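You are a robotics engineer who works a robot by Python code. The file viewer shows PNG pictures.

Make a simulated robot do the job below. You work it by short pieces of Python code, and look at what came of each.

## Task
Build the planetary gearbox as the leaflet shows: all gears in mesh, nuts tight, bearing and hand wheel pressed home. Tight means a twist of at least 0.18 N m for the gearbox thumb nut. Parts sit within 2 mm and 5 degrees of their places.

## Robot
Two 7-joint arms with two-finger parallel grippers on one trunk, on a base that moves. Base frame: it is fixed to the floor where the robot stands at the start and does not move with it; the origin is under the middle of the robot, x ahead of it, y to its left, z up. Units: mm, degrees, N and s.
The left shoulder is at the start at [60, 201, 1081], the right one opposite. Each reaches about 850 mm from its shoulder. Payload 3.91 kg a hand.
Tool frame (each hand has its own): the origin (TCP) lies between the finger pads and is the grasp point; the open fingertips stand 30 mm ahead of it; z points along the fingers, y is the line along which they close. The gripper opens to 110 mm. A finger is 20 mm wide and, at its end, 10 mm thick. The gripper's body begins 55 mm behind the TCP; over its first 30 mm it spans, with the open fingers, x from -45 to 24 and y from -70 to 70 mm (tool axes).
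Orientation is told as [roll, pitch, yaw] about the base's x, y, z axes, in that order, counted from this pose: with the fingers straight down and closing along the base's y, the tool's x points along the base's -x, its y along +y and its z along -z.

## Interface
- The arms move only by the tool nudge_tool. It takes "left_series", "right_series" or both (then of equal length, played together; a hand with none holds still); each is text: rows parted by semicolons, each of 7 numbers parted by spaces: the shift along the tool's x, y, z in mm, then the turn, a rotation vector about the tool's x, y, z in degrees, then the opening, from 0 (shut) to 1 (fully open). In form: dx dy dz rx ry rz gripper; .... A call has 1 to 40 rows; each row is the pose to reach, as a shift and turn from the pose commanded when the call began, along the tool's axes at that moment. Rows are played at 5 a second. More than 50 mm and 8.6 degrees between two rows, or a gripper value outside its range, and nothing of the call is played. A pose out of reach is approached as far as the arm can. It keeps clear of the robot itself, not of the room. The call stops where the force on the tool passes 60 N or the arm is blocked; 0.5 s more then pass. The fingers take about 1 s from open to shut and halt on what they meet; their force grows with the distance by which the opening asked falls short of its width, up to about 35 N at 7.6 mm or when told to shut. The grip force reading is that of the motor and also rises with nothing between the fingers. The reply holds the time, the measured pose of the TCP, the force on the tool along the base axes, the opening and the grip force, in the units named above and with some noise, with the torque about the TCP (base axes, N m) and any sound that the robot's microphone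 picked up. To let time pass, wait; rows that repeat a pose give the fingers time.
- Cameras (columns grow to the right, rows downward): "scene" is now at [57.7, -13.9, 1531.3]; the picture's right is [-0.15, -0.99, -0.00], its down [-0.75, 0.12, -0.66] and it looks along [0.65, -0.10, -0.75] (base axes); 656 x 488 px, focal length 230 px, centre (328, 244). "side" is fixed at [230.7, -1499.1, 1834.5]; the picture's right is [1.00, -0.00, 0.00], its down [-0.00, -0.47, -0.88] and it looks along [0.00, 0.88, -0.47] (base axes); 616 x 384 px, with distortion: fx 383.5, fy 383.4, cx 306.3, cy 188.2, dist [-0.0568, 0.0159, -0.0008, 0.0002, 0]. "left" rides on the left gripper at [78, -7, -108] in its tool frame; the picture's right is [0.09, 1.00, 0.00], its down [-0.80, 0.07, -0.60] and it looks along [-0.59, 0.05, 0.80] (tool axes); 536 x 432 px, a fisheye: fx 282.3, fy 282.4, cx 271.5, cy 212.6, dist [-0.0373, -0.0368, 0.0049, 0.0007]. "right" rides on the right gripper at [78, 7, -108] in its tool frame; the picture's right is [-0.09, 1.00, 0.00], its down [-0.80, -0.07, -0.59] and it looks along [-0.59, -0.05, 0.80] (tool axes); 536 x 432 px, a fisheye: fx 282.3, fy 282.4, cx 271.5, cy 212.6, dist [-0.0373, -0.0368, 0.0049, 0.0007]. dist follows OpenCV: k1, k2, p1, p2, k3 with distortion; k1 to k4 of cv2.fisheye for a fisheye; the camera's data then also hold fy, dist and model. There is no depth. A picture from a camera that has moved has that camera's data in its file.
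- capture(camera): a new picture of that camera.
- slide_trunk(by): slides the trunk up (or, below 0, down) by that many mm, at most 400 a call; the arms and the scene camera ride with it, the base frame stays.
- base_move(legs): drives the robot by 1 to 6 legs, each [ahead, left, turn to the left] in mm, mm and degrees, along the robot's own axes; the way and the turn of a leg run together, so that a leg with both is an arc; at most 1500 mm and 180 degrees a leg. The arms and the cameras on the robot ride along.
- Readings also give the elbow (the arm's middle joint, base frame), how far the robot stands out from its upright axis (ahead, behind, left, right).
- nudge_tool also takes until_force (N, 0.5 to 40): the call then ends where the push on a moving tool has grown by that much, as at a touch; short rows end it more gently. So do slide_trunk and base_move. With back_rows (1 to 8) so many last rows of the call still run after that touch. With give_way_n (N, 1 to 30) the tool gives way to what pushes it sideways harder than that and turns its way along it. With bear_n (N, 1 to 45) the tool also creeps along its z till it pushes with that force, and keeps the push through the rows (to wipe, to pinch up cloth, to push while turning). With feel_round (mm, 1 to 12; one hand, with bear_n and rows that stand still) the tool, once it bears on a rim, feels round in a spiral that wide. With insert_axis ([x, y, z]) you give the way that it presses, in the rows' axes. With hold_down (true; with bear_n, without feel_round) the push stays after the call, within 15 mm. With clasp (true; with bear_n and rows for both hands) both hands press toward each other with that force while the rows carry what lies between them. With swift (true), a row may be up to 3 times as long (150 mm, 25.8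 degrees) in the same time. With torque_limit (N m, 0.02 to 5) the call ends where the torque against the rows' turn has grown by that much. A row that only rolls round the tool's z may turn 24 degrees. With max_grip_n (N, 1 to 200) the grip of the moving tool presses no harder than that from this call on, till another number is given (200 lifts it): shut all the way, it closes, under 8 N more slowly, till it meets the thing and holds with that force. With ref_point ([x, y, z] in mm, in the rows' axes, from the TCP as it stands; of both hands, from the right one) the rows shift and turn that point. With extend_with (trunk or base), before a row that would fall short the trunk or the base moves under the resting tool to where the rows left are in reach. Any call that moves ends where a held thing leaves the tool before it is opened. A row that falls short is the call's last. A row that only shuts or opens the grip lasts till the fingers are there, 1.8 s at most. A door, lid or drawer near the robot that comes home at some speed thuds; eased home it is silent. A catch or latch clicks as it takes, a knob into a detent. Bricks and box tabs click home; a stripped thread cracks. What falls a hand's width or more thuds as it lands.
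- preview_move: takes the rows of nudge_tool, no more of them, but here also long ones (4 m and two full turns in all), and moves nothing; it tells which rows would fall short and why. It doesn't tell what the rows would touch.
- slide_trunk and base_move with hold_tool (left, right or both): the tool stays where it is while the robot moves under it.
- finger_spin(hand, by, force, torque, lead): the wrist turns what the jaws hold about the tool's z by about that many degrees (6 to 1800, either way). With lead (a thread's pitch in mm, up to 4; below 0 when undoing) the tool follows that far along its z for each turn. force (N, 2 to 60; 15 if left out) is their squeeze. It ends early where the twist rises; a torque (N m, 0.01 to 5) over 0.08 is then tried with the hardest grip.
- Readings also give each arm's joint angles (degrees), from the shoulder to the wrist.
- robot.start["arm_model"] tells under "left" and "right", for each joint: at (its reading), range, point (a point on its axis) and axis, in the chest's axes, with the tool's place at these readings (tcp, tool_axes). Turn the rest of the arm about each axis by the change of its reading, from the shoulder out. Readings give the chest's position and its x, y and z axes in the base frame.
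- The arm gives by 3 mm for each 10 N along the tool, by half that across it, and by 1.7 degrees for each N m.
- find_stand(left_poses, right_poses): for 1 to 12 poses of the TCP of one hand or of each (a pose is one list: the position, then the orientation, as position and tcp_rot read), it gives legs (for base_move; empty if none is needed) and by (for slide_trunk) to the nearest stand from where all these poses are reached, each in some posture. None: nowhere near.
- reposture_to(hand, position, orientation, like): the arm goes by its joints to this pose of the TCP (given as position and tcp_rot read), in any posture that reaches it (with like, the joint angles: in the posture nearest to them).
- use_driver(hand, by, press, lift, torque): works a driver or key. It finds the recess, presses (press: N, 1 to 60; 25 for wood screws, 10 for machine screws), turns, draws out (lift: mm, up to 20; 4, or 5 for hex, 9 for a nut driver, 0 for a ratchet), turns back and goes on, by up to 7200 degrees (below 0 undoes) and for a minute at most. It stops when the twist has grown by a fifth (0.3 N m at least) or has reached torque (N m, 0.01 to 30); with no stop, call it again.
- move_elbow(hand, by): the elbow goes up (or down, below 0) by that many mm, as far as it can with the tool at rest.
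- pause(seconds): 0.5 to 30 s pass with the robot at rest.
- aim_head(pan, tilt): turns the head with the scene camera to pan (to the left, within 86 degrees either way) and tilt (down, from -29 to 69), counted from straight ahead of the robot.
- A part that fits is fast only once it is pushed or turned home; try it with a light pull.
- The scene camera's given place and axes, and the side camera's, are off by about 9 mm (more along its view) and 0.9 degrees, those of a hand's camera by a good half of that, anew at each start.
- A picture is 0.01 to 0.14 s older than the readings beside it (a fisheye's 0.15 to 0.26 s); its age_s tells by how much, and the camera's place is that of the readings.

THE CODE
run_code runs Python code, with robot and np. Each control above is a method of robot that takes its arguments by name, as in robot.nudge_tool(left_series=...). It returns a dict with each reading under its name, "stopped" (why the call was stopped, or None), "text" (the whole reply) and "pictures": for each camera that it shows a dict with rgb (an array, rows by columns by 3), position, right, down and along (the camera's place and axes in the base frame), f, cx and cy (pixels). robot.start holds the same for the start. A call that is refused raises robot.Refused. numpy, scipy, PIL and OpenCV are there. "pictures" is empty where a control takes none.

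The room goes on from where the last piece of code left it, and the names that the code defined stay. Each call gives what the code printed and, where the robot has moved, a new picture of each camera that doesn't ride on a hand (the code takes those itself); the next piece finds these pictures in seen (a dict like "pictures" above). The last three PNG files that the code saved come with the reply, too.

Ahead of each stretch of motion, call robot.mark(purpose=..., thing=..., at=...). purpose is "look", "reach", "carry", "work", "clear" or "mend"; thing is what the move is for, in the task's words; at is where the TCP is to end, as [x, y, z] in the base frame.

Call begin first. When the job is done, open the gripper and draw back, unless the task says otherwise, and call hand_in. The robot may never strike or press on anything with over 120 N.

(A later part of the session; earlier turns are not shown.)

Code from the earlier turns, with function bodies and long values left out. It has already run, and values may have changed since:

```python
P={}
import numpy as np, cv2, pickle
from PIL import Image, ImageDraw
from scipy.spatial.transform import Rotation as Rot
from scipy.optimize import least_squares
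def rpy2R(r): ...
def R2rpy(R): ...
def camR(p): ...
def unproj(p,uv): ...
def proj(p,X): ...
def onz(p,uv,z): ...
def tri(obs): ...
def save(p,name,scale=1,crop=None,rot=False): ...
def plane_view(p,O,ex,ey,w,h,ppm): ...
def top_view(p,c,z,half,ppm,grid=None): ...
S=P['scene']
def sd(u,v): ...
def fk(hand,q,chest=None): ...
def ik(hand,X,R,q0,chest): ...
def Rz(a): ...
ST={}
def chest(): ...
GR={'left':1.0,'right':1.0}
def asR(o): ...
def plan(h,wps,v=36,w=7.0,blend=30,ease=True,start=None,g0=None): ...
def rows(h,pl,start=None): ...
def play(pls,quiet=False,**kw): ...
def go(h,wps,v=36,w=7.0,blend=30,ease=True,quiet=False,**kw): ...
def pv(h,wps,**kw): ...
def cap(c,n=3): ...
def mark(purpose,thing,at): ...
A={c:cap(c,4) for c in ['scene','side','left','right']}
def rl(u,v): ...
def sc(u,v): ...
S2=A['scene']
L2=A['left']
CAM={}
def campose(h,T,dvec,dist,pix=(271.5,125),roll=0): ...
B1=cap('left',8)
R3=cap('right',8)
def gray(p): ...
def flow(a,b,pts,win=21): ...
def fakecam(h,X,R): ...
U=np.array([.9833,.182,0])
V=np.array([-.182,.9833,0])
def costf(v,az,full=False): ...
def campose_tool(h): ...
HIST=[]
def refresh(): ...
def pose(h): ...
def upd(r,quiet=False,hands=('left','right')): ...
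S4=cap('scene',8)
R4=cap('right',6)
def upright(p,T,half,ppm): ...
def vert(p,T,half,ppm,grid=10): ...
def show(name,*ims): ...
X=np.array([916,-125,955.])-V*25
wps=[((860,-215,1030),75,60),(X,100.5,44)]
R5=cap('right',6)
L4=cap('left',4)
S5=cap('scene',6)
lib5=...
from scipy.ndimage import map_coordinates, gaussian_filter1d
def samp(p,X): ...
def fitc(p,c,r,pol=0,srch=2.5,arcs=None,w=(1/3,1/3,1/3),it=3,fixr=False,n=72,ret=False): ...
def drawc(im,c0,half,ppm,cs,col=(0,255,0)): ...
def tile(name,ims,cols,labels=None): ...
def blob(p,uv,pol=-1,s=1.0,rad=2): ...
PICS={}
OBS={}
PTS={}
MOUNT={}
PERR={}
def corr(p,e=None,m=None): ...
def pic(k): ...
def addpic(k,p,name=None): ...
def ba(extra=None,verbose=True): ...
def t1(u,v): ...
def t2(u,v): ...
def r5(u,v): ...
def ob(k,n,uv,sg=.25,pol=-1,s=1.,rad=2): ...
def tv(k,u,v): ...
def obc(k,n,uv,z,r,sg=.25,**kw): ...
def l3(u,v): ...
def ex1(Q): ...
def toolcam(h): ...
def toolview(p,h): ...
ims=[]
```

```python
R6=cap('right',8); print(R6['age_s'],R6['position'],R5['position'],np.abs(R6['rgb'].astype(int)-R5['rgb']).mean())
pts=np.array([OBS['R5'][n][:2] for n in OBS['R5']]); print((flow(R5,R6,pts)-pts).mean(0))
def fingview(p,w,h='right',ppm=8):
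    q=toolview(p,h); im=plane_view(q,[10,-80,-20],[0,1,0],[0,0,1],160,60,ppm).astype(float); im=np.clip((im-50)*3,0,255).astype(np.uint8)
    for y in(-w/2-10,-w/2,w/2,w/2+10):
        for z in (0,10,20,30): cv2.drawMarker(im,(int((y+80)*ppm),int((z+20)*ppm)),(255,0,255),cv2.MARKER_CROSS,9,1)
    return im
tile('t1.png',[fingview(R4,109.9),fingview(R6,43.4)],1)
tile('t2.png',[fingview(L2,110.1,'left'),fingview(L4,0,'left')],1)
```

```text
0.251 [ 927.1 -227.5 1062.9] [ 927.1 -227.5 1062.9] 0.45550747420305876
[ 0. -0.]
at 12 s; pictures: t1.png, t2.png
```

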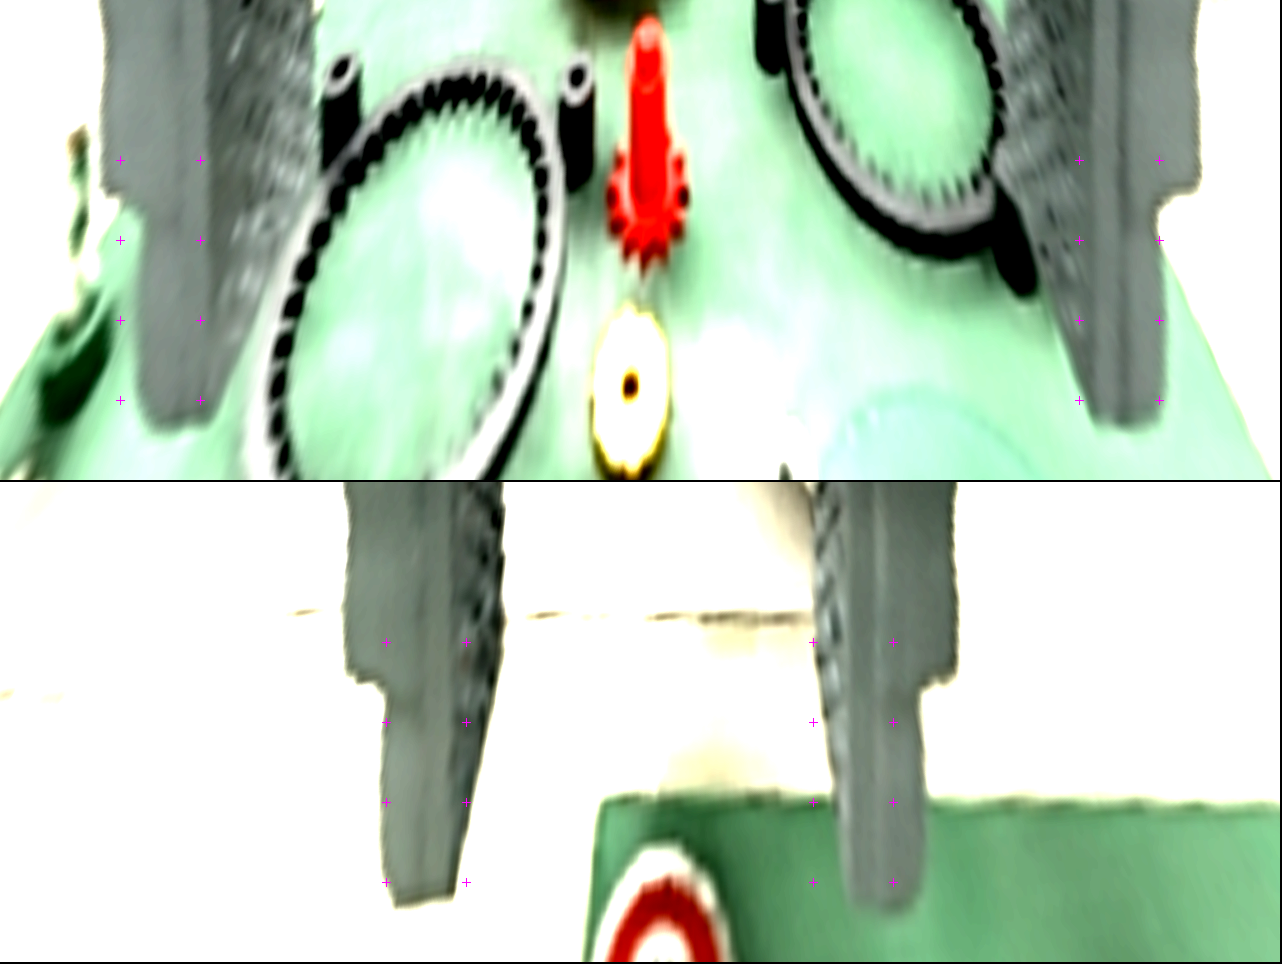

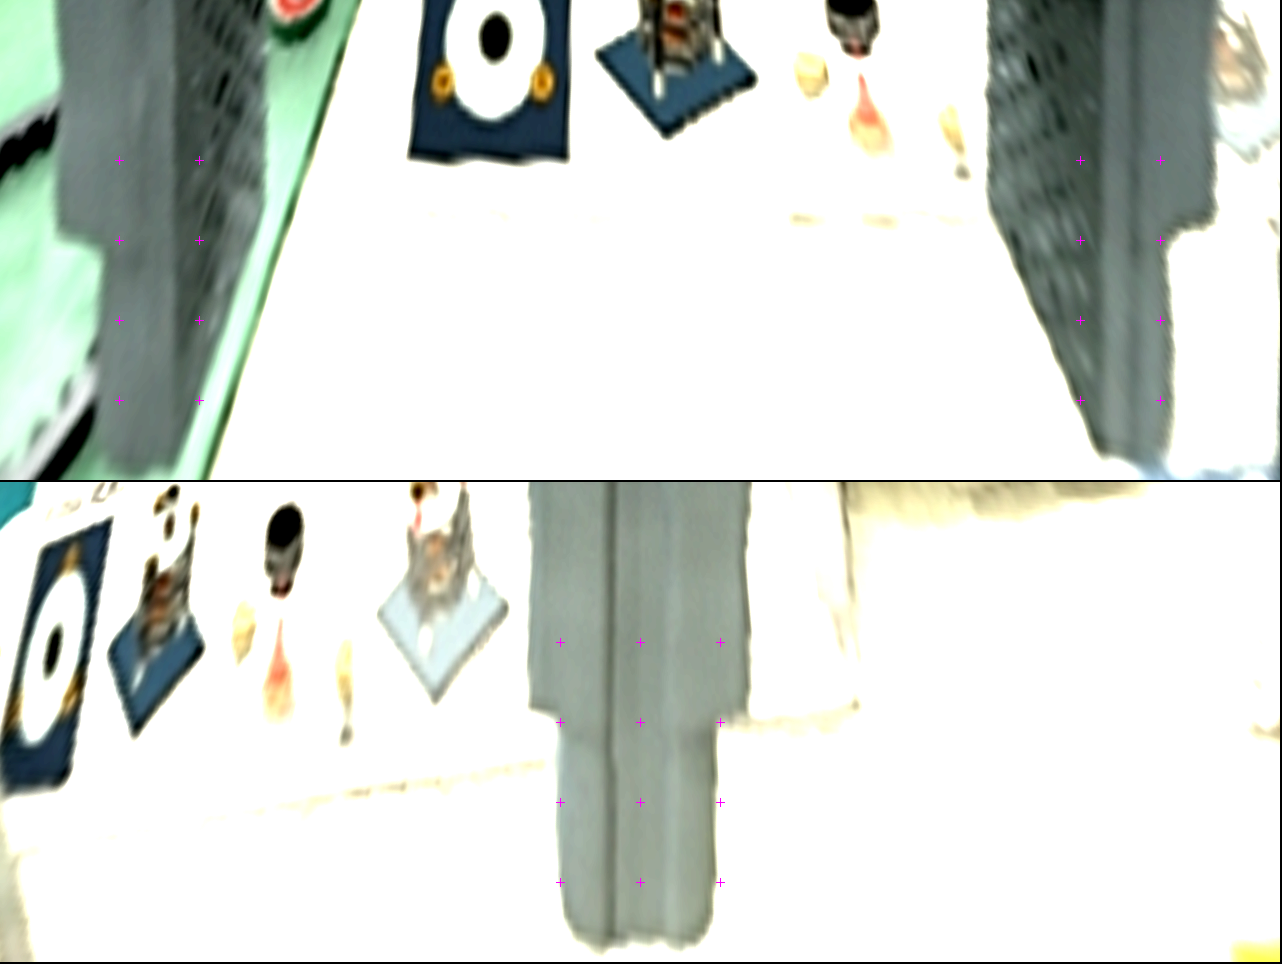

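```python
TOBS=[]
def addt(h,u,v,X_,sg=.7):
    uv=proj(toolcam(h),[10,u/8-80,v/8-20])[0]; TOBS.append((h,np.array(X_,float),uv,sg))
addt('right',208,424,(9.1,-55,30)); addt('right',1091,422,(9.1,55,30)); addt('right',997,185,(-9.1,55,30),1.2); addt('right',315,182,(-9.1,-55,30),1.5)
addt('left',174,468,(9.1,-55,30)); addt('left',1101,455,(9.1,55,30)); addt('left',262,203,(-9.1,-55,30),1.2); addt('left',990,205,(-9.1,55,30),1.2); addt('left',639,940-482,(9.1,0,30))
lib5=lib5.replace("        if extra: out.append","""        for h,X_,uv,sg in TOBS:
            Rc=CAM[h][1]; q=corr({**{k:L2[k] for k in('f','fy','cx','cy','dist','model')},'name':h,'position':CAM[h][0],'right':Rc[:,0],'down':Rc[:,1],'along':Rc[:,2]},None,M[cams.index(h)]); out.append((proj(q,X_)[0]-uv)/sg)
        if extra: out.append""").replace("PICS={}; OBS={}; PTS={}; MOUNT={}; PERR={}\n","")
exec(lib5)
PICS['R5']['sig']=2.5; PICS['L2']['sig']=1.5
ba(ex1,verbose=2)
for h,X_,uv,sg in TOBS: print(h,X_,proj(toolcam(h),X_)[0]-uv)
p=pic('R5'); b=PTS['brg']
cs=[]
for r_,pol,w in((13,0,None),(10.5,1,(0,.5,.5)),(6,-1,(0,.5,.5)),(4,1,(.3,.3,.3))):
    c,r2,e=fitc(p,b,r_,pol,1.5,w=w); print(c,r2,e); cs.append((c,r2))
show('t1.png',drawc(top_view(p,b,b[2],25,14),b,25,14,cs),vert(p,b,(25,25),14,5))
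show('t2.png',vert(pic('L4'),[918,-340,850],(70,40),8,5))
```

```text
left [ 0.67  2.99 -0.14 -0.15 -0.37 -0.28] +- [0.45 0.46 0.68 0.14 0.13 0.12]
right [-1.01  4.63 -5.64 -0.32 -0.09  0.22] +- [0.52 0.54 0.73 0.16 0.14 0.12]
scene [ 1.97  0.55  9.11 -0.37  0.04  0.94] +- [3.33 3.27 1.73 0.24 0.23 0.14]
nut1     [ 664.49 -170.4   840.44] +- [0.88 0.85 1.2 ] 4
nut2     [ 782.98 -343.53  840.43] +- [1.18 1.06 1.21] 3
earA     [ 726.49 -194.35  830.07] +- [0.94 0.86 1.18] 4
earB     [ 763.83 -294.84  830.1 ] +- [1.06 0.96 1.19] 4
earC     [ 658.11 -276.91  830.05] +- [0.96 0.9  1.19] 4
rA1      [ 890.83 -165.71  863.1 ] +- [1.14 0.97 1.14] 2
rA2      [ 859.85 -268.36  863.09] +- [1.15 0.99 1.13] 3
rB2      [ 865.47 -468.16  863.09] +- [1.44 1.37 1.14] 2
pl1      [ 694.75 -363.02  831.93] +- [1.15 1.05 1.9 ] 2
carW     [ 695.77 -430.54  842.15] +- [1.26 1.25 2.24] 3
carO     [ 922.57 -341.07  862.51] +- [1.78 1.19 1.78] 3
matNL    [ 598.81 -161.18  823.62] +- [1.06 1.   1.43] 4
matNR    [ 680.46 -590.99  823.62] +- [1.65 1.99 1.44] 2
seat     [661.25 169.41 837.26] +- [0.85 0.83 1.01] 6
sp0      [722.73 176.69 859.8 ] +- [0.89 0.89 0.99] 4
sp2      [636.87 112.54 859.79] +- [0.84 0.8  1.  ] 4
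cFR      [754.35  94.65 833.09] +- [1.13 1.1  1.12] 4
rA3      [ 786.43 -190.28  863.08] +- [1.   0.88 1.13] 2
nut3     [ 930.21 -192.08  840.44] +- [1.24 1.05 1.21] 2
brg      [ 919.52 -128.62  837.43] +- [1.21 1.02 1.35] 2
matFL    [930.62 -98.29 823.62] +- [1.35 1.22 1.44] 3
sp1      [624.24 219.01 859.77] +- [0.89 0.89 0.99] 4
cFL      [734.35 261.42 833.07] +- [1.17 1.05 1.12] 3
cNL      [568.95 242.35 833.08] +- [1.34 1.48 1.13] 2
cNR      [588.29  75.82 833.07] +- [1.   0.97 1.12] 4
pt2      [636.89 112.56 957.19] +- [0.84 0.81 0.9 ] 3
pt0      [722.75 176.69 957.17] +- [0.9 0.9 0.9] 3
pt1      [624.23 219.   957.2 ] +- [0.89 0.91 0.9 ] 3
R4 17 rms 0.19 [ 0.78  0.29 -0.45 -0.02 -0.01 -0.05] []
R5 11 rms 0.19 [ 2.1  -1.33 -0.11  0.01 -0.07 -0.06] []
L2 25 rms 0.36 [-1.37 -0.56  1.64 -0.09 -0.02  0.03] []
L4 9 rms 0.48 [-0.68  0.13 -0.3   0.03  0.   -0.02] []
S4 22 rms 0.39 [ 0.01 -0.01 -0.01  0.    0.   -0.  ] []
L0 4 rms 0.27 [ 0.21 -0.31 -0.07 -0.01 -0.01 -0.03] []
R0 1 rms 0.25 [-0.14  0.41  0.2   0.05 -0.01  0.04] []
right [  9.1 -55.   30. ] [-0.19  0.03]
right [ 9.1 55.  30. ] [-0.49 -0.2 ]
right [-9.1 55.  30. ] [2.63 0.58]
right [ -9.1 -55.   30. ] [-1.44  0.5 ]
left [  9.1 -55.   30. ] [0.16 0.9 ]
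left [ 9.1 55.  30. ] [-0.35 -0.37]
left [ -9.1 -55.   30. ] [ 1.11 -0.42]
left [-9.1 55.  30. ] [-0.1  -0.26]
left [ 9.1  0.  30. ] [-0.03 -0.03]
[ 920.08 -129.08  837.43] 12.764914891106548 0.33828765319142207
[ 919.36 -127.64  837.43] 11.337626350122093 0.19770311605820745
[ 919.2  -127.66  837.43] 6.824543653784157 0.19124677170067939
[ 919.43 -127.61  837.43] 3.986399737105038 0.15874070450951225
at 12 s; pictures: t1.png, t2.png
```

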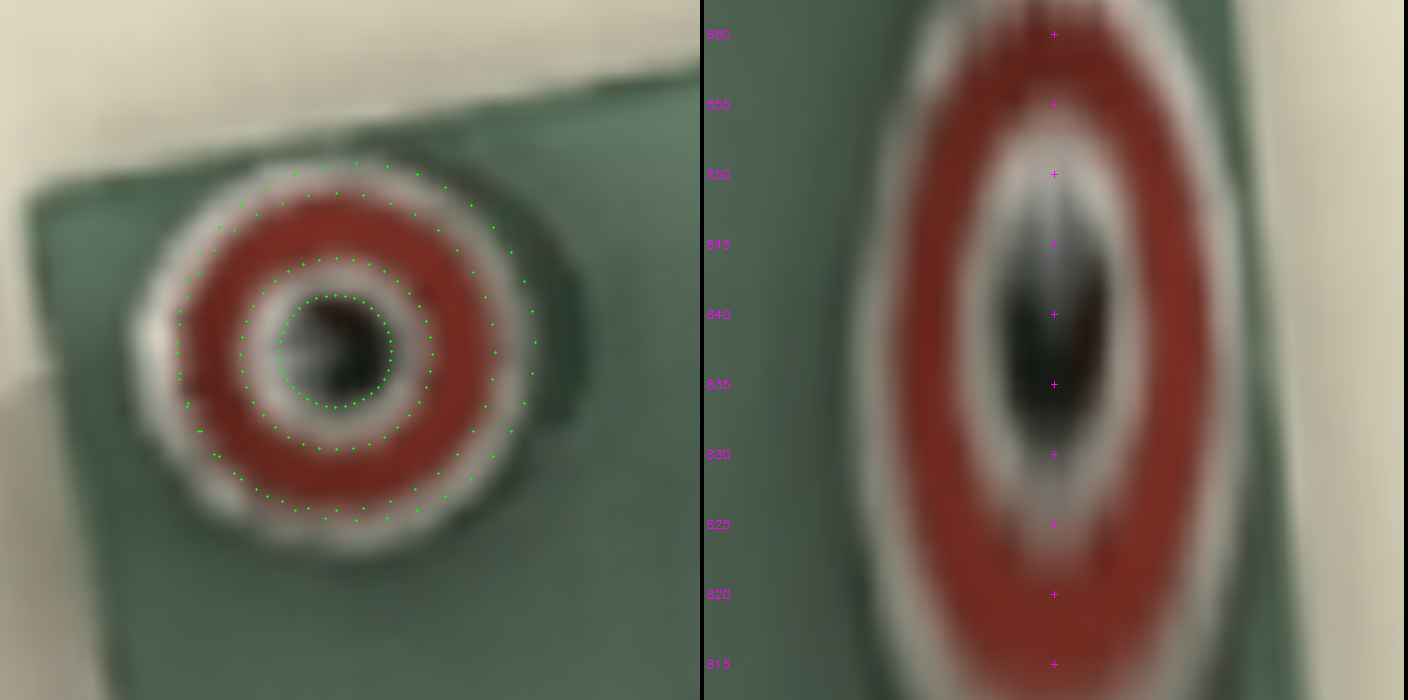

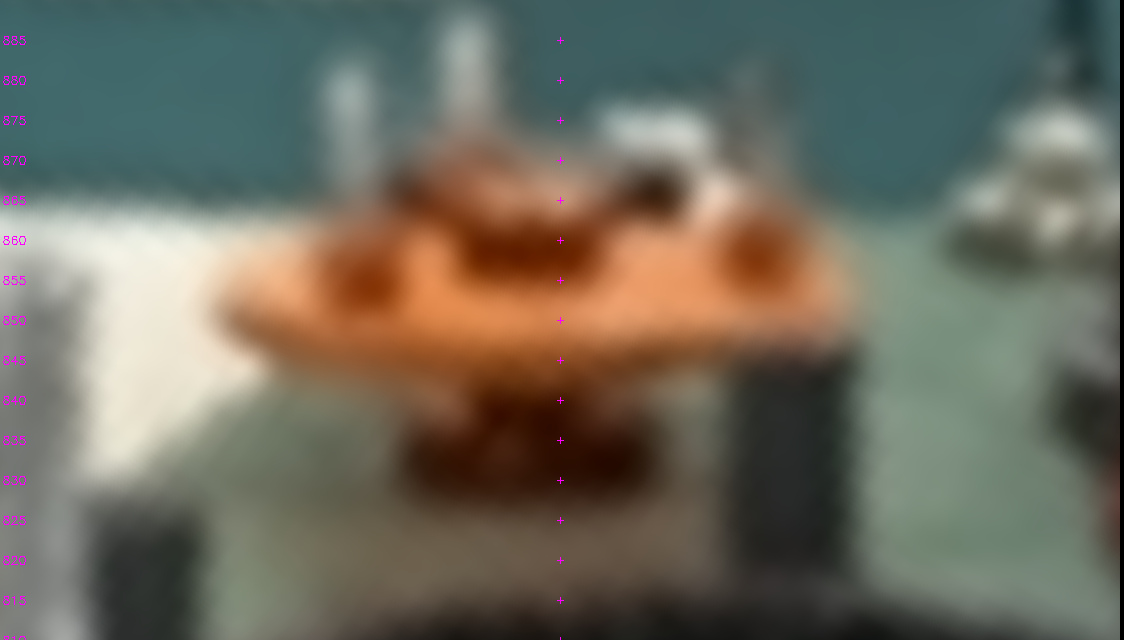

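```python
lib3=open('lib3.py').read()
src=lib3[lib3.index('def plan('):lib3.index('def rows(')].replace("a[2]+f*(b[2]-a[2])","b[2]").replace("np.searchsorted(cs,s,side='right')-1","np.searchsorted(cs,s-1e-9,side='right')-1")
exec(src)
def go(h,wps,v=36,w=7.0,blend=30,ease=True,quiet=False,dwell=0,**kw):
    pl=plan(h,wps,v,w,blend,ease); pl=pl+[pl[-1]]*dwell
    r=play({h:pl},quiet,**kw)
    if not quiet: print('  aim',pl[-1][0],R2rpy(pl[-1][1]),'rows',len(pl))
    return r
def snap(k,c,n=5):
    p=cap(c,n); addpic(k,p); return pic(k)
def inhand(h,X):
    p,R=pose(h); return R.T@(np.array(X)-p)
Rg=asR(100.5); b=np.array([919.4,-127.8,823.6+6+30])
Xg=b-Rg[:,0]*3
print(Xg,'clearance to leaflet edge',(np.array([852,-79,0])-Xg)@V-45)
mark('reach','the bearing',Xg)
go('right',[(Xg+[0,0,35],Rg,None),(Xg,Rg,None)],v=25,dwell=3)
p=snap('R7','right'); 
show('t1.png',top_view(p,b,837.4,40,10,grid=10)); save(p,'r.png',2.5,(0,0,536,280),rot=True)
```

```text
[ 918.85 -124.85  859.6 ] clearance to leaflet edge 12.251835751258355
t 14.8 stopped: None
  right read [916.6, -124.5, 860.4] [0.4, -0.1, 100.6] cam [ 917.17 -123.74  860.82] [  0.32  -0.12 100.62] 
    F [0.1, -0.4, -0.4] T [-0.01, -0.02, -0.01] open 43.4 gf 0.0 q [-2.6, 75.7, 22.2, 44.1, -43.8, 71.8, -62.7]
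  | left_mean force: [0.25, 0.13, -0.04]
  | right_mean force: [-0.02, -0.12, -0.03]
  | right joints allow a turn about the tool's z of: [250.0, -110.0]
  aim [ 918.85 -124.85  859.6 ] [  0.    0.  100.5] rows 9
at 15 s; pictures: scene, side, t1.png, r.png
```

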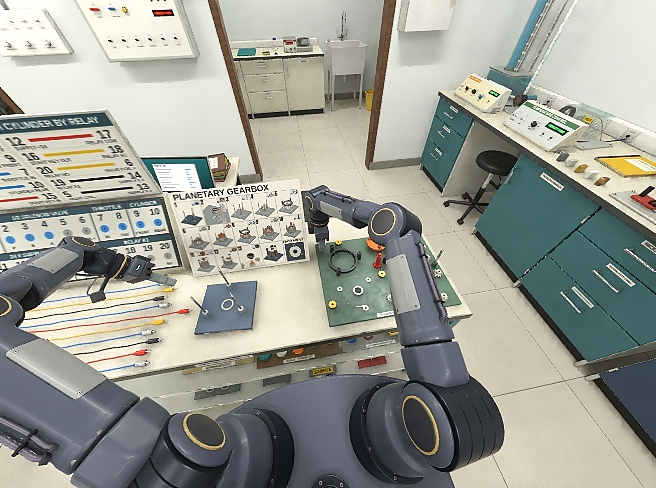

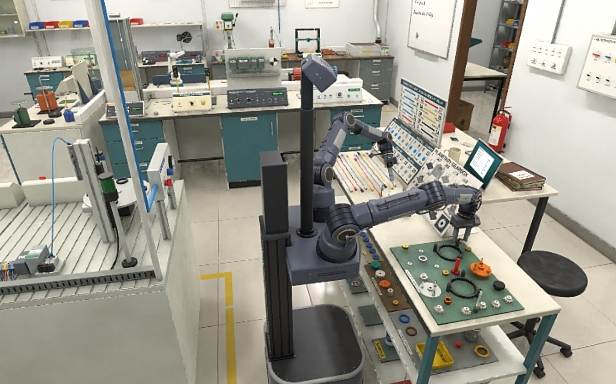

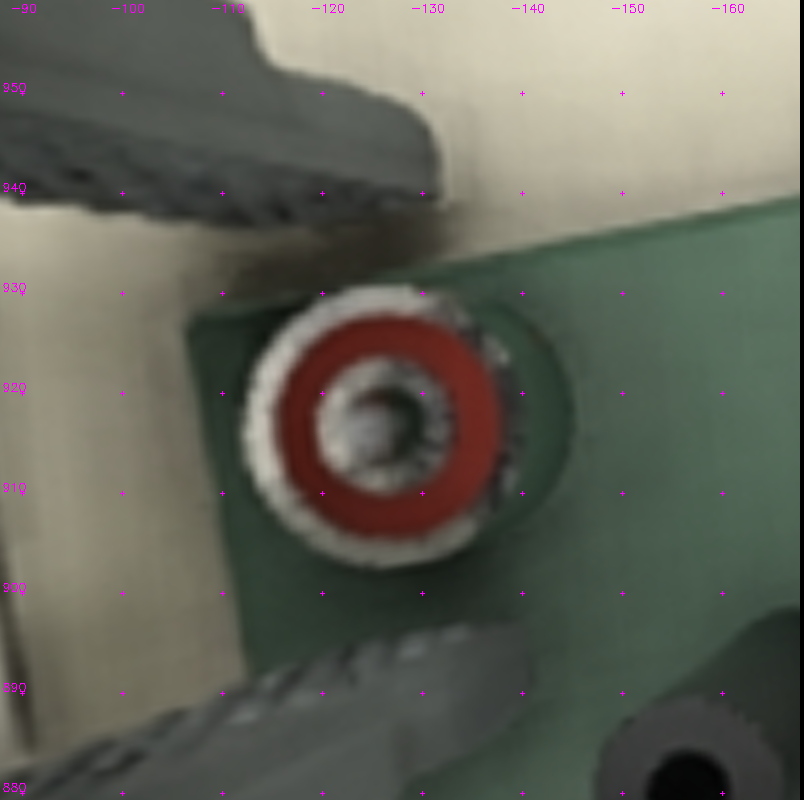

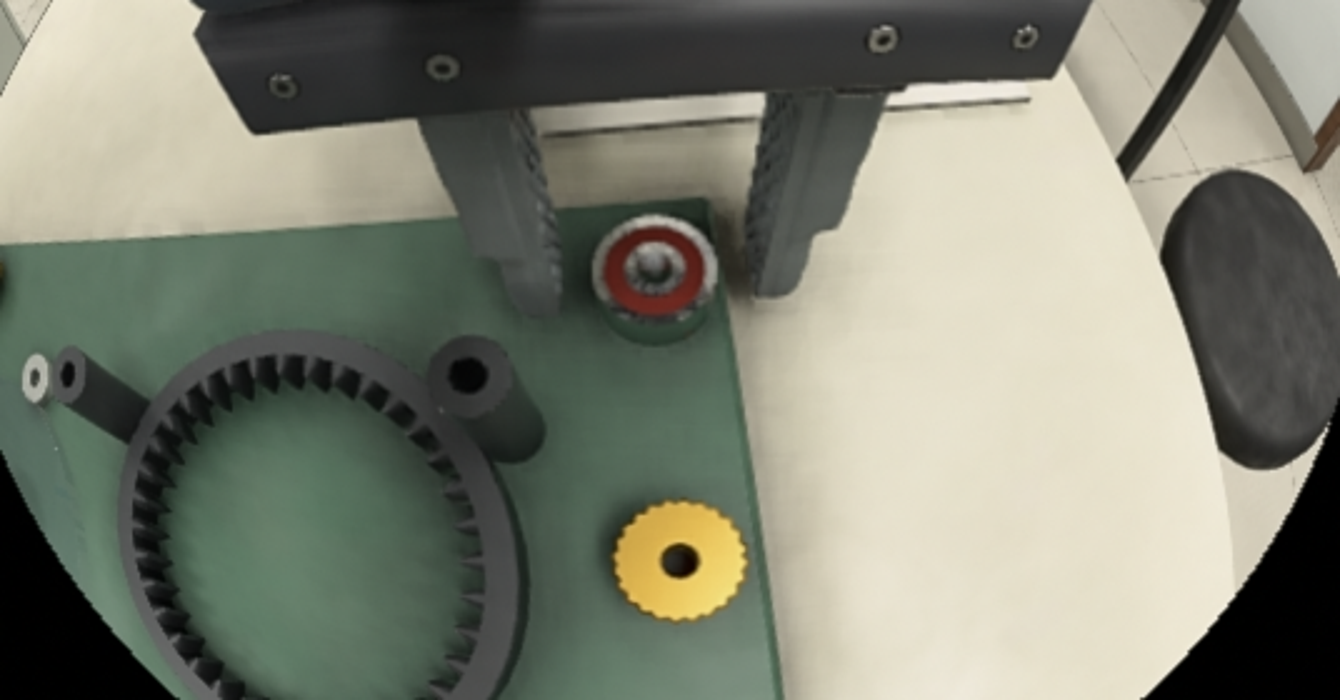

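```python
RED=(1,-.5,-.5)
for k in('R5','R7'):
    uv=OBS[k]['brg'][:2] if k=='R5' else r5(654,268)
    print(k,'brg',obc(k,'brg',uv,837.4,11.3,sg=.15,pol=-1,w=RED,srch=2))
    for n,uv,r_ in (('nut3',r5(680,560),3.5),('rA1',r5(468,374),3.3),('rA3',r5(68,373),3.3)):
        if k=='R5': uv=OBS[k][n][:2]
        print(k,n,obc(k,n,uv,PTS[n][2],r_,sg=.2,pol=1,srch=1.5))
ob('R7','earA',r5(35,378),.3,s=1.2); ob('R7','matFL',r5(708,197),.7,0)
PICS['R5']['sig']=1.3
ba(ex1,verbose=1)
for n in('brg','nut3','rA1','matFL','seat'): print(n,PTS[n])
def tool_of(k):
    p=pic(k); q=toolcam(p['name']); R=camR(p)@camR(q).T; return p['position']-R@q['position'],R
X7,Rt=tool_of('R7'); print(X7,R2rpy(Rt),'bearing top in hand',Rt.T@(PTS['brg']-X7))
p=pic('R7'); b=PTS['brg']
print('outer',fitc(p,b,14,-1,1.5,arcs=[(10,190)]),'red',fitc(p,b,11.3,-1,1.5,w=RED))
for z in(823,824,825,826): print(z,fitc(p,[b[0],b[1],z],14,1,1.5,arcs=[(240,320)],fixr=True))
rc=np.mean([PTS['rA'+i] for i in '123'],0); print(rc,np.linalg.norm(PTS['rA1']-rc))
p=pic('R5')
for k in('R5','R7','R4','L2'):
    print(k,[ (z,fitc(pic(k),[rc[0],rc[1],z],53.5,0,2)[:2]) for z in (834,838)])
show('t1.png',top_view(pic('R5'),rc,836,75,6,grid=10),vert(pic('R7'),PTS['rA3']-[0,0,20],(30,35),8,5))
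```

```text
R5 brg (array([ 919.5 , -127.62,  837.4 ]), 11.15, 0.22)
R5 nut3 (array([ 930.06, -192.09,  840.44]), 3.37, 0.1)
R5 rA1 (array([ 890.84, -165.84,  863.1 ]), 3.37, 0.11)
R5 rA3 (array([ 786.95, -190.38,  863.08]), 3.22, 0.16)
R7 brg (array([ 916.74, -126.75,  837.4 ]), 11.13, 0.14)
R7 nut3 (array([ 927.72, -190.9 ,  840.44]), 3.58, 0.04)
R7 rA1 (array([ 888.5 , -164.98,  863.1 ]), 3.51, 0.08)
R7 rA3 (array([ 784.78, -189.54,  863.08]), 3.28, 0.08)
left [ 0.63  3.19 -0.32 -0.07 -0.36 -0.27] +- [0.45 0.45 0.67 0.14 0.13 0.12]
right [-1.13  4.92 -5.7  -0.2  -0.06  0.24] +- [0.47 0.48 0.71 0.14 0.12 0.11]
scene [ 1.96  0.53  9.24 -0.42  0.    0.95] +- [3.31 3.27 1.71 0.24 0.22 0.14]
R4 17 rms 0.20 [ 0.64  0.86 -0.59 -0.01  0.01 -0.03] []
R5 11 rms 0.27 [ 0.86 -0.55 -0.51  0.02  0.03 -0.02] []
L2 25 rms 0.37 [-1.84 -0.39  1.68 -0.07 -0.    0.03] []
L4 9 rms 0.51 [-1.15 -0.16 -0.17  0.02  0.01 -0.04] []
S4 22 rms 0.38 [ 0.01 -0.01 -0.01  0.    0.   -0.  ] []
L0 4 rms 0.26 [ 0.16 -0.18 -0.08 -0.01 -0.   -0.03] []
R0 1 rms 0.31 [-0.14  0.48  0.24  0.06 -0.02  0.04] []
R7 6 rms 0.35 [ 0.69 -0.44  0.25 -0.03 -0.05 -0.02] []
brg [ 917.72 -127.77  838.5 ]
nut3 [ 928.55 -191.54  841.17]
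rA1 [ 889.31 -165.43  863.3 ]
matFL [928.67 -98.   824.55]
seat [660.31 169.47 837.75]
[ 918.   -124.24  861.02] [  0.28  -0.08 100.6 ] bearing top in hand [ 3.44  0.81 22.52]
outer (array([ 917.76, -127.51,  838.5 ]), np.float64(13.989646625512961), np.float64(0.08619309805899193)) red (array([ 917.69, -127.79,  838.5 ]), np.float64(11.050084235158058), np.float64(0.13880719961019283))
823 (array([ 917.57, -125.98,  823.  ]), 14, np.float64(0.03505714932166093))
824 (array([ 917.67, -126.38,  824.  ]), 14, np.float64(0.050213962364452955))
825 (array([ 917.71, -126.79,  825.  ]), 14, np.float64(0.03833397146387618))
826 (array([ 917.74, -127.2 ,  826.  ]), 14, np.float64(0.04277829193476812))
[ 844.35 -207.72  863.28] 61.72623790151054
R5 [(834, (array([ 842.56, -207.29,  834.  ]), np.float64(55.56662497026839))), (838, (array([ 844.02, -207.62,  838.  ]), np.float64(54.624223769241325)))]
R7 [(834, (array([ 845.35, -207.49,  834.  ]), np.float64(52.8872709358428))), (838, (array([ 844.21, -207.64,  838.  ]), np.float64(54.69820879472721)))]
R4 [(834, (array([ 843.63, -208.55,  834.  ]), np.float64(51.7198485169845))), (838, (array([ 844.18, -207.68,  838.  ]), np.float64(54.68236279476929)))]
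L2 [(834, (array([ 843.7 , -207.87,  834.  ]), np.float64(52.087303768295))), (838, (array([ 844.57, -208.79,  838.  ]), np.float64(54.391605257935254)))]
at 15 s; pictures: t1.png
```

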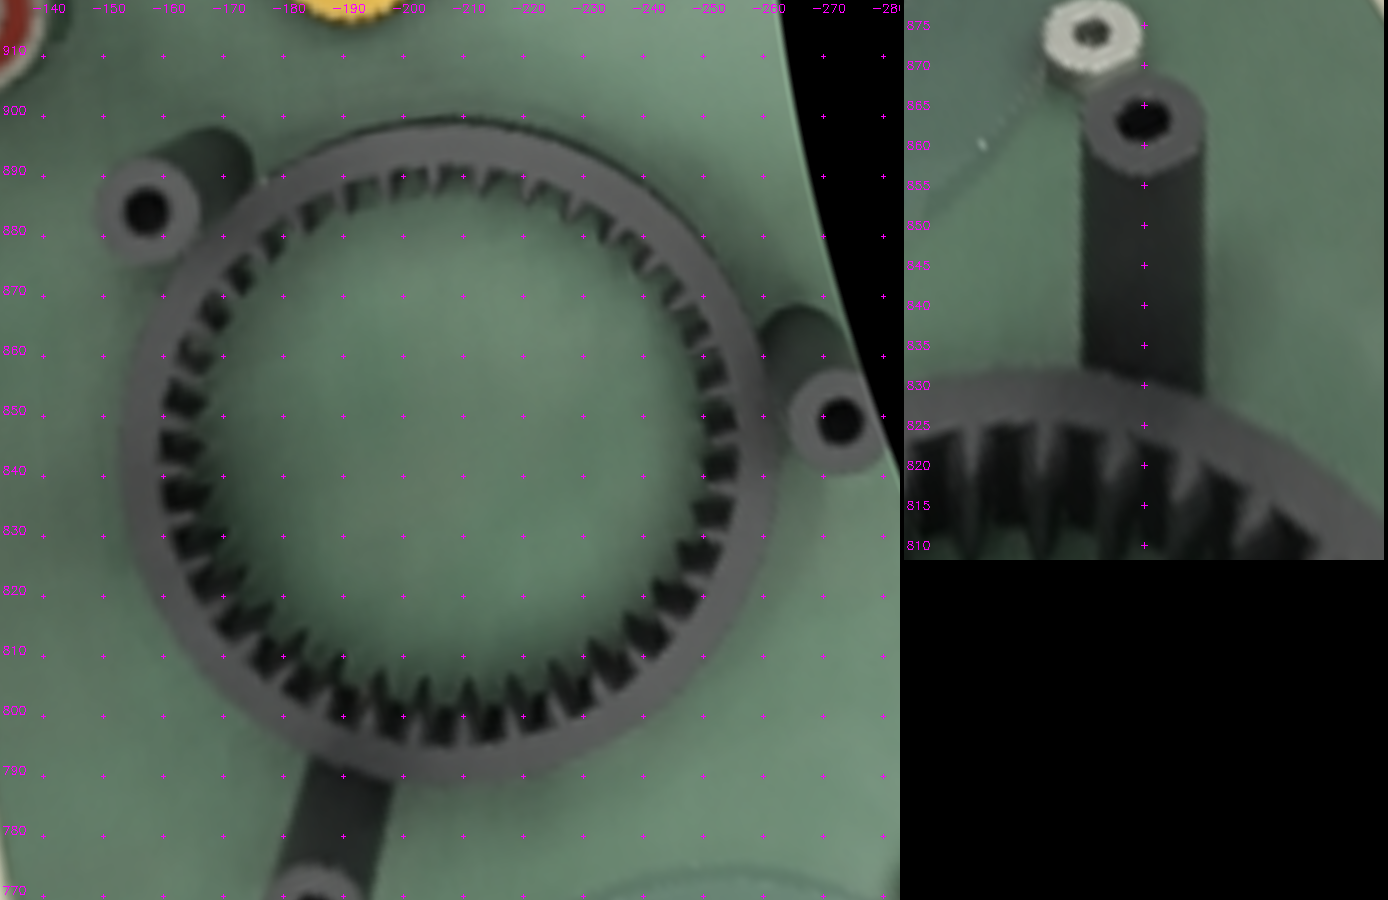

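```python
X0,Rg=pose('right')
r=play({'right':[(X0+Rg@[0,0.5,-1.5],Rg,44/110),(X0+Rg@[0,0.5,-1.5],Rg,0)]})
p=snap('R8','right')
q=toolview(p,'right'); print('in hand',fitc(q,[3.4,0,24],11.05,-1,1.5,w=RED))
```

```text
t 15.9 stopped: None
  right read [916.3, -125.4, 862.1] [0.5, -0.4, 100.5] cam [ 916.56 -124.66  862.03] [  0.37  -0.49 100.54] 
    F [0.8, 0.0, 0.2] T [0.04, 0.01, -0.03] open 26.9 gf 35.7 q [-2.4, 75.2, 22.4, 44.7, -43.6, 71.7, -62.8]
  | right joints allow a turn about the tool's z of: [250.0, -110.0]
in hand (array([ 2.49,  0.37, 24.  ]), np.float64(11.087773052174805), np.float64(0.1373532301745719))
at 16 s; pictures: scene, side
```

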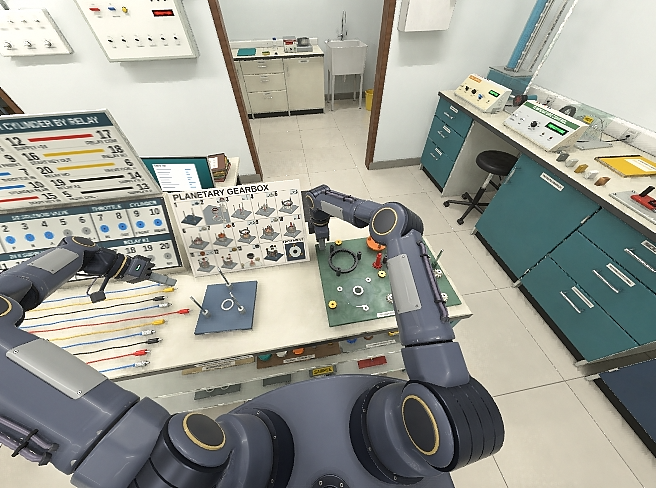

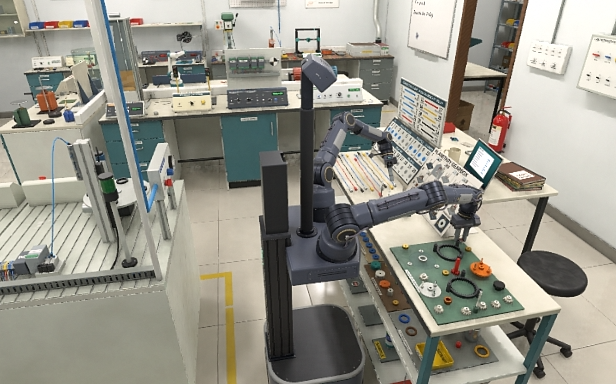

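```python
def T_(X,R): M=np.eye(4); M[:3,:3]=R; M[:3,3]=X; return M
C=T_(np.array([670.2,-348.2,1111.9]),asR(10.48))
for h_,(Xa,Ra) in zip(HIST[1:],[(np.array([916,-125,955.])-V*25,asR(100.5)),(Xg,asR(100.5)),(X0+Rg@[0,0.5,-1.5],Rg)]):
    C=C@np.linalg.inv(T_(*h_['cam']['right']))@T_(Xa,Ra); print(C[:3,3],R2rpy(C[:3,:3]))
print([h_['time_s'] for h_ in HIST],[h_['cam']['right'][0] for h_ in HIST])
CMD={'right':(C[:3,3],C[:3,:3]),'left':pose('left')}
lib6=r'''
def play(pls,quiet=False,start=None,**kw):
    n=max(len(p) for p in pls.values()); a={}; st={}
    for h,pl in pls.items():
        st[h]=start if start is not None else CMD[h]
        pl=pl+[pl[-1]]*(n-len(pl)); a[h+'_series']=rows(h,pl,st[h])
    r=robot.nudge_tool(**a,**kw)
    upd(r,quiet,tuple(pls))
    for h,pl in pls.items():
        GR[h]=pl[-1][2]
        M=T_(*CMD[h])@np.linalg.inv(T_(*st[h]))@T_(pl[-1][0],pl[-1][1]); CMD[h]=(M[:3,3],M[:3,:3])
        if r.get('stopped') or 'bear_n' in kw or 'give_way_n' in kw:
            m=meas(h)
            if r.get('stopped') or 'give_way_n' in kw or 'feel_round' in kw: CMD[h]=(m[0],CMD[h][1] if np.degrees(Rot.from_matrix(m[1].T@CMD[h][1]).magnitude())<1 else m[1])
            else: CMD[h]=(np.r_[CMD[h][0][:2],m[0][2]],CMD[h][1])
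        HIST[-1]['cmd_'+h]=CMD[h]
        if not quiet: print('  cmd',CMD[h][0],R2rpy(CMD[h][1]),'rows',len(pl))
    return r
def meas(h):
    X,R=pose(h); X2=np.array(ST[h+'_position'],float); R2=rpy2R(ST[h+'_tcp_rot'])
    return (X+X2)/2, R@Rot.from_rotvec(Rot.from_matrix(R.T@R2).as_rotvec()/2).as_matrix()
def cmd(h='right'): return CMD[h][0].copy(),CMD[h][1].copy()
def go(h,wps,v=36,w=7.0,blend=30,ease=True,quiet=False,dwell=0,**kw):
    pl=plan(h,wps,v,w,blend,ease,start=cmd(h)); pl=pl+[pl[-1]]*dwell
    return play({h:pl},quiet,**kw)
def pv(h,wps,**kw):
    r=robot.preview_move(**{h+'_series':rows(h,plan(h,wps,start=cmd(h),**kw),cmd(h))}); print(r['text'])
'''
open('lib6.py','w').write(lib6); exec(lib6)
SEAT=PTS['seat'].copy(); Rp=asR(6.8)
X0,Rg=cmd()
Xp=np.r_[SEAT[:2],0]-Rp[:,0]*2.5
wps=[(X0+[0,0,55]-V*6,Rg,None),(U*790-V*250+[0,0,1005],80,None),(Xp+[0,0,1005]-V*60,Rp,None),(Xp+[0,0,1000],Rp,None),(Xp+[0,0,905],Rp,None)]
pv('right',wps,v=42,blend=30); print(len(plan('right',wps,v=42,start=cmd())))
```

```text
[ 670.16 -348.42 1112.05] [ 0.23 -0.06 10.57]
[ 669.05 -350.1  1110.83] [-0.1   0.06 10.46]
[ 669.88 -350.23 1111.12] [-0.14  0.43 10.53]
[8.1, 12.1, 14.8, 15.9] [array([ 669.39, -346.65, 1112.23]), array([ 920.33, -149.55,  954.85]), array([ 917.17, -123.74,  860.82]), array([ 916.56, -124.66,  862.03])]
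right hand would fall short: row 21, 22, 23, 24, 25, 26, 27 (row 21: the arm would meet the robot's body; short by 16.0 mm and 5.0 degrees; the last pose is in reach with the trunk moved by -300.0 mm; with extend_with the robot looks for a place from which the rows are in reach)
27
at 16 s; pictures: scene, side
```

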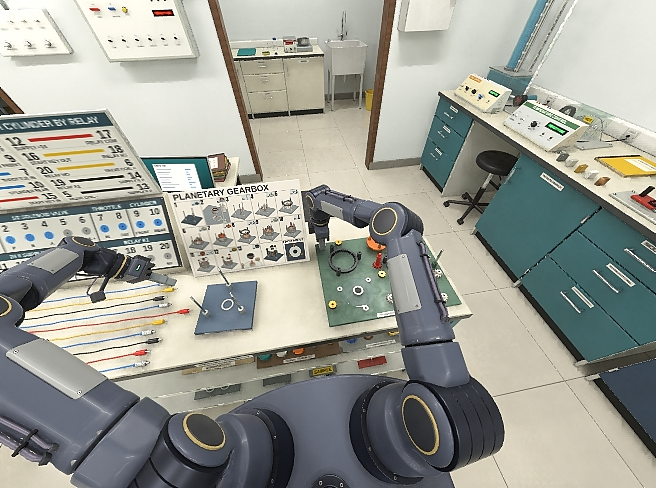

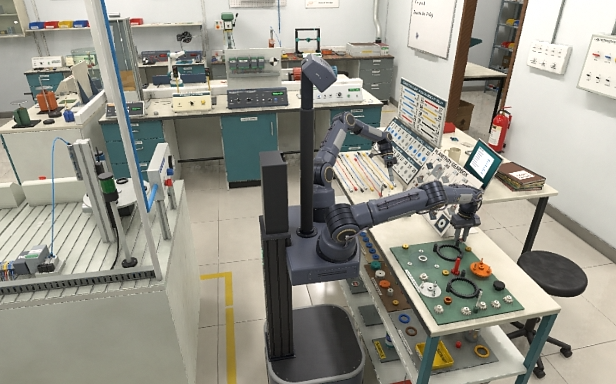

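```python
C=T_(np.array([670.2,-348.2,1111.9]),asR(10.48))
Xr,Rr_=HIST[2]['cam']['right']
for h_,(Xa,Ra) in zip(HIST[0:3],[(np.array([916,-125,955.])-V*25,asR(100.5)),(Xg,asR(100.5)),(Xr+Rr_@[0,0.5,-1.5],Rr_)]):
    C=C@np.linalg.inv(T_(*h_['cam']['right']))@T_(Xa,Ra); print(C[:3,3],R2rpy(C[:3,:3]))
for h_ in HIST: print(h_['right_position'],h_['right_tcp_rot'],h_['cam']['right'][0],R2rpy(h_['cam']['right'][1]),fk('right',h_['right_joint angles'],(np.array(h_['chest position']),np.array(h_['chest axes']).T))[0])
```

```text
[ 920.54 -150.11  954.65] [  0.08  -0.15 100.65]
[ 918.39 -125.18  859.47] [  0.31  -0.2  100.75]
[ 917.9  -125.28  860.98] [  0.31  -0.2  100.75]
[670.3, -348.0, 1112.0] [-0.1, 0.0, 10.5] [ 669.39 -346.65 1112.23] [-0.15 -0.08 10.33] [ 667.51 -346.28 1112.75]
[921.6, -150.3, 954.4] [-0.1, 0.0, 100.5] [ 920.33 -149.55  954.85] [ -0.23   0.06 100.41] [ 920.18 -149.14  955.26]
[916.6, -124.5, 860.4] [0.4, -0.1, 100.6] [ 917.17 -123.74  860.82] [  0.32  -0.12 100.62] [ 916.22 -125.07  860.71]
[916.3, -125.4, 862.1] [0.5, -0.4, 100.5] [ 916.56 -124.66  862.03] [  0.37  -0.49 100.54] [ 915.31 -125.36  863.1 ]
at 16 s; pictures: none, as the robot has not moved
```

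```python
CMD['right']=(np.array([917.5,-125.1,861.4]),rpy2R([0.3,-0.22,100.65]))
X0,Rg=cmd()
wps=[(X0+[0,0,55]-V*6,Rg,None),(U*790-V*250+[0,0,1005],80,None),(Xp+[0,0,1005]-V*60,Rp,None),(Xp+[0,0,1000],Rp,None),(Xp+[0,0,905],Rp,None)]
pv('right',wps,v=42,blend=30); print(len(plan('right',wps,v=42,start=cmd())))
pv('right',wps+[(Xp+[0,0,865],Rp,None)],v=42,blend=30)
pv('right',wps[:4]+[(Xp+[0,0,1075],Rp,None)],v=42,blend=30)
```

```text
every row is in reach
20
every row is in reach
every row is in reach
at 16 s; pictures: scene, side
```

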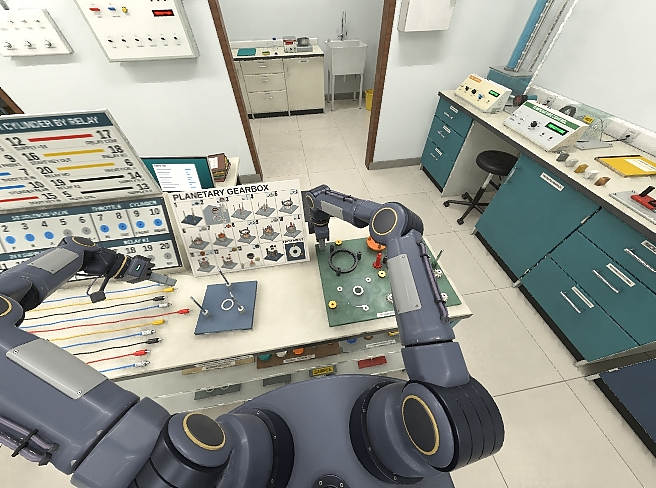

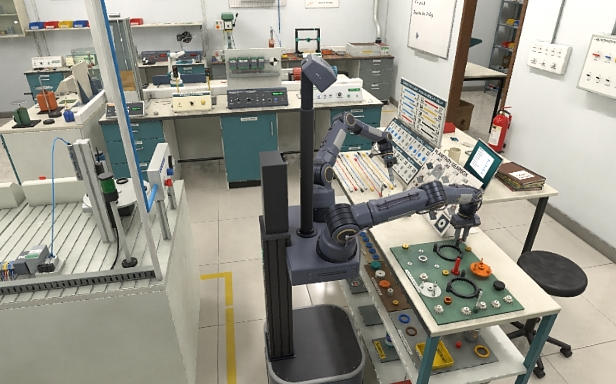

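```python
wps=[(X0+[0,0,55]-V*6,Rg,None),(U*790-V*250+[0,0,1008],80,None),(Xp+[0,0,1014]-V*60,Rp,None),(Xp+[0,0,1008],Rp,None),(Xp+[0,0,905],Rp,None)]
mark('carry','the bearing to its seat in the base plate',Xp+[0,0,869])
go('right',wps,v=40,dwell=3)
p=snap('R9','right'); l=snap('L9','left')
save(p,'r.png',2.5,(0,0,536,280),rot=True); show('l.png',vert(l,(660,169,900),(100,95),5))
```

```text
t 20.8 stopped: None
  right read [662.5, 168.2, 904.2] [0.3, 0.2, 6.9] cam [662.84 167.03 904.17] [0.01 0.02 6.96] 
    F [1.1, -0.3, -0.3] T [0.0, 0.04, 0.02] open 26.9 gf 35.3 q [-45.2, 81.0, 7.8, 44.8, -22.1, 70.8, 61.4]
  | left_mean force: [0.06, 0.12, -0.2]
  | right_mean force: [-0.16, 0.24, -0.12]
  | right joints allow a turn about the tool's z of: [120.0, -240.0]
  cmd [662.79 169.77 905.  ] [0.  0.  6.8] rows 24
at 21 s; pictures: scene, side, r.png, l.png
```

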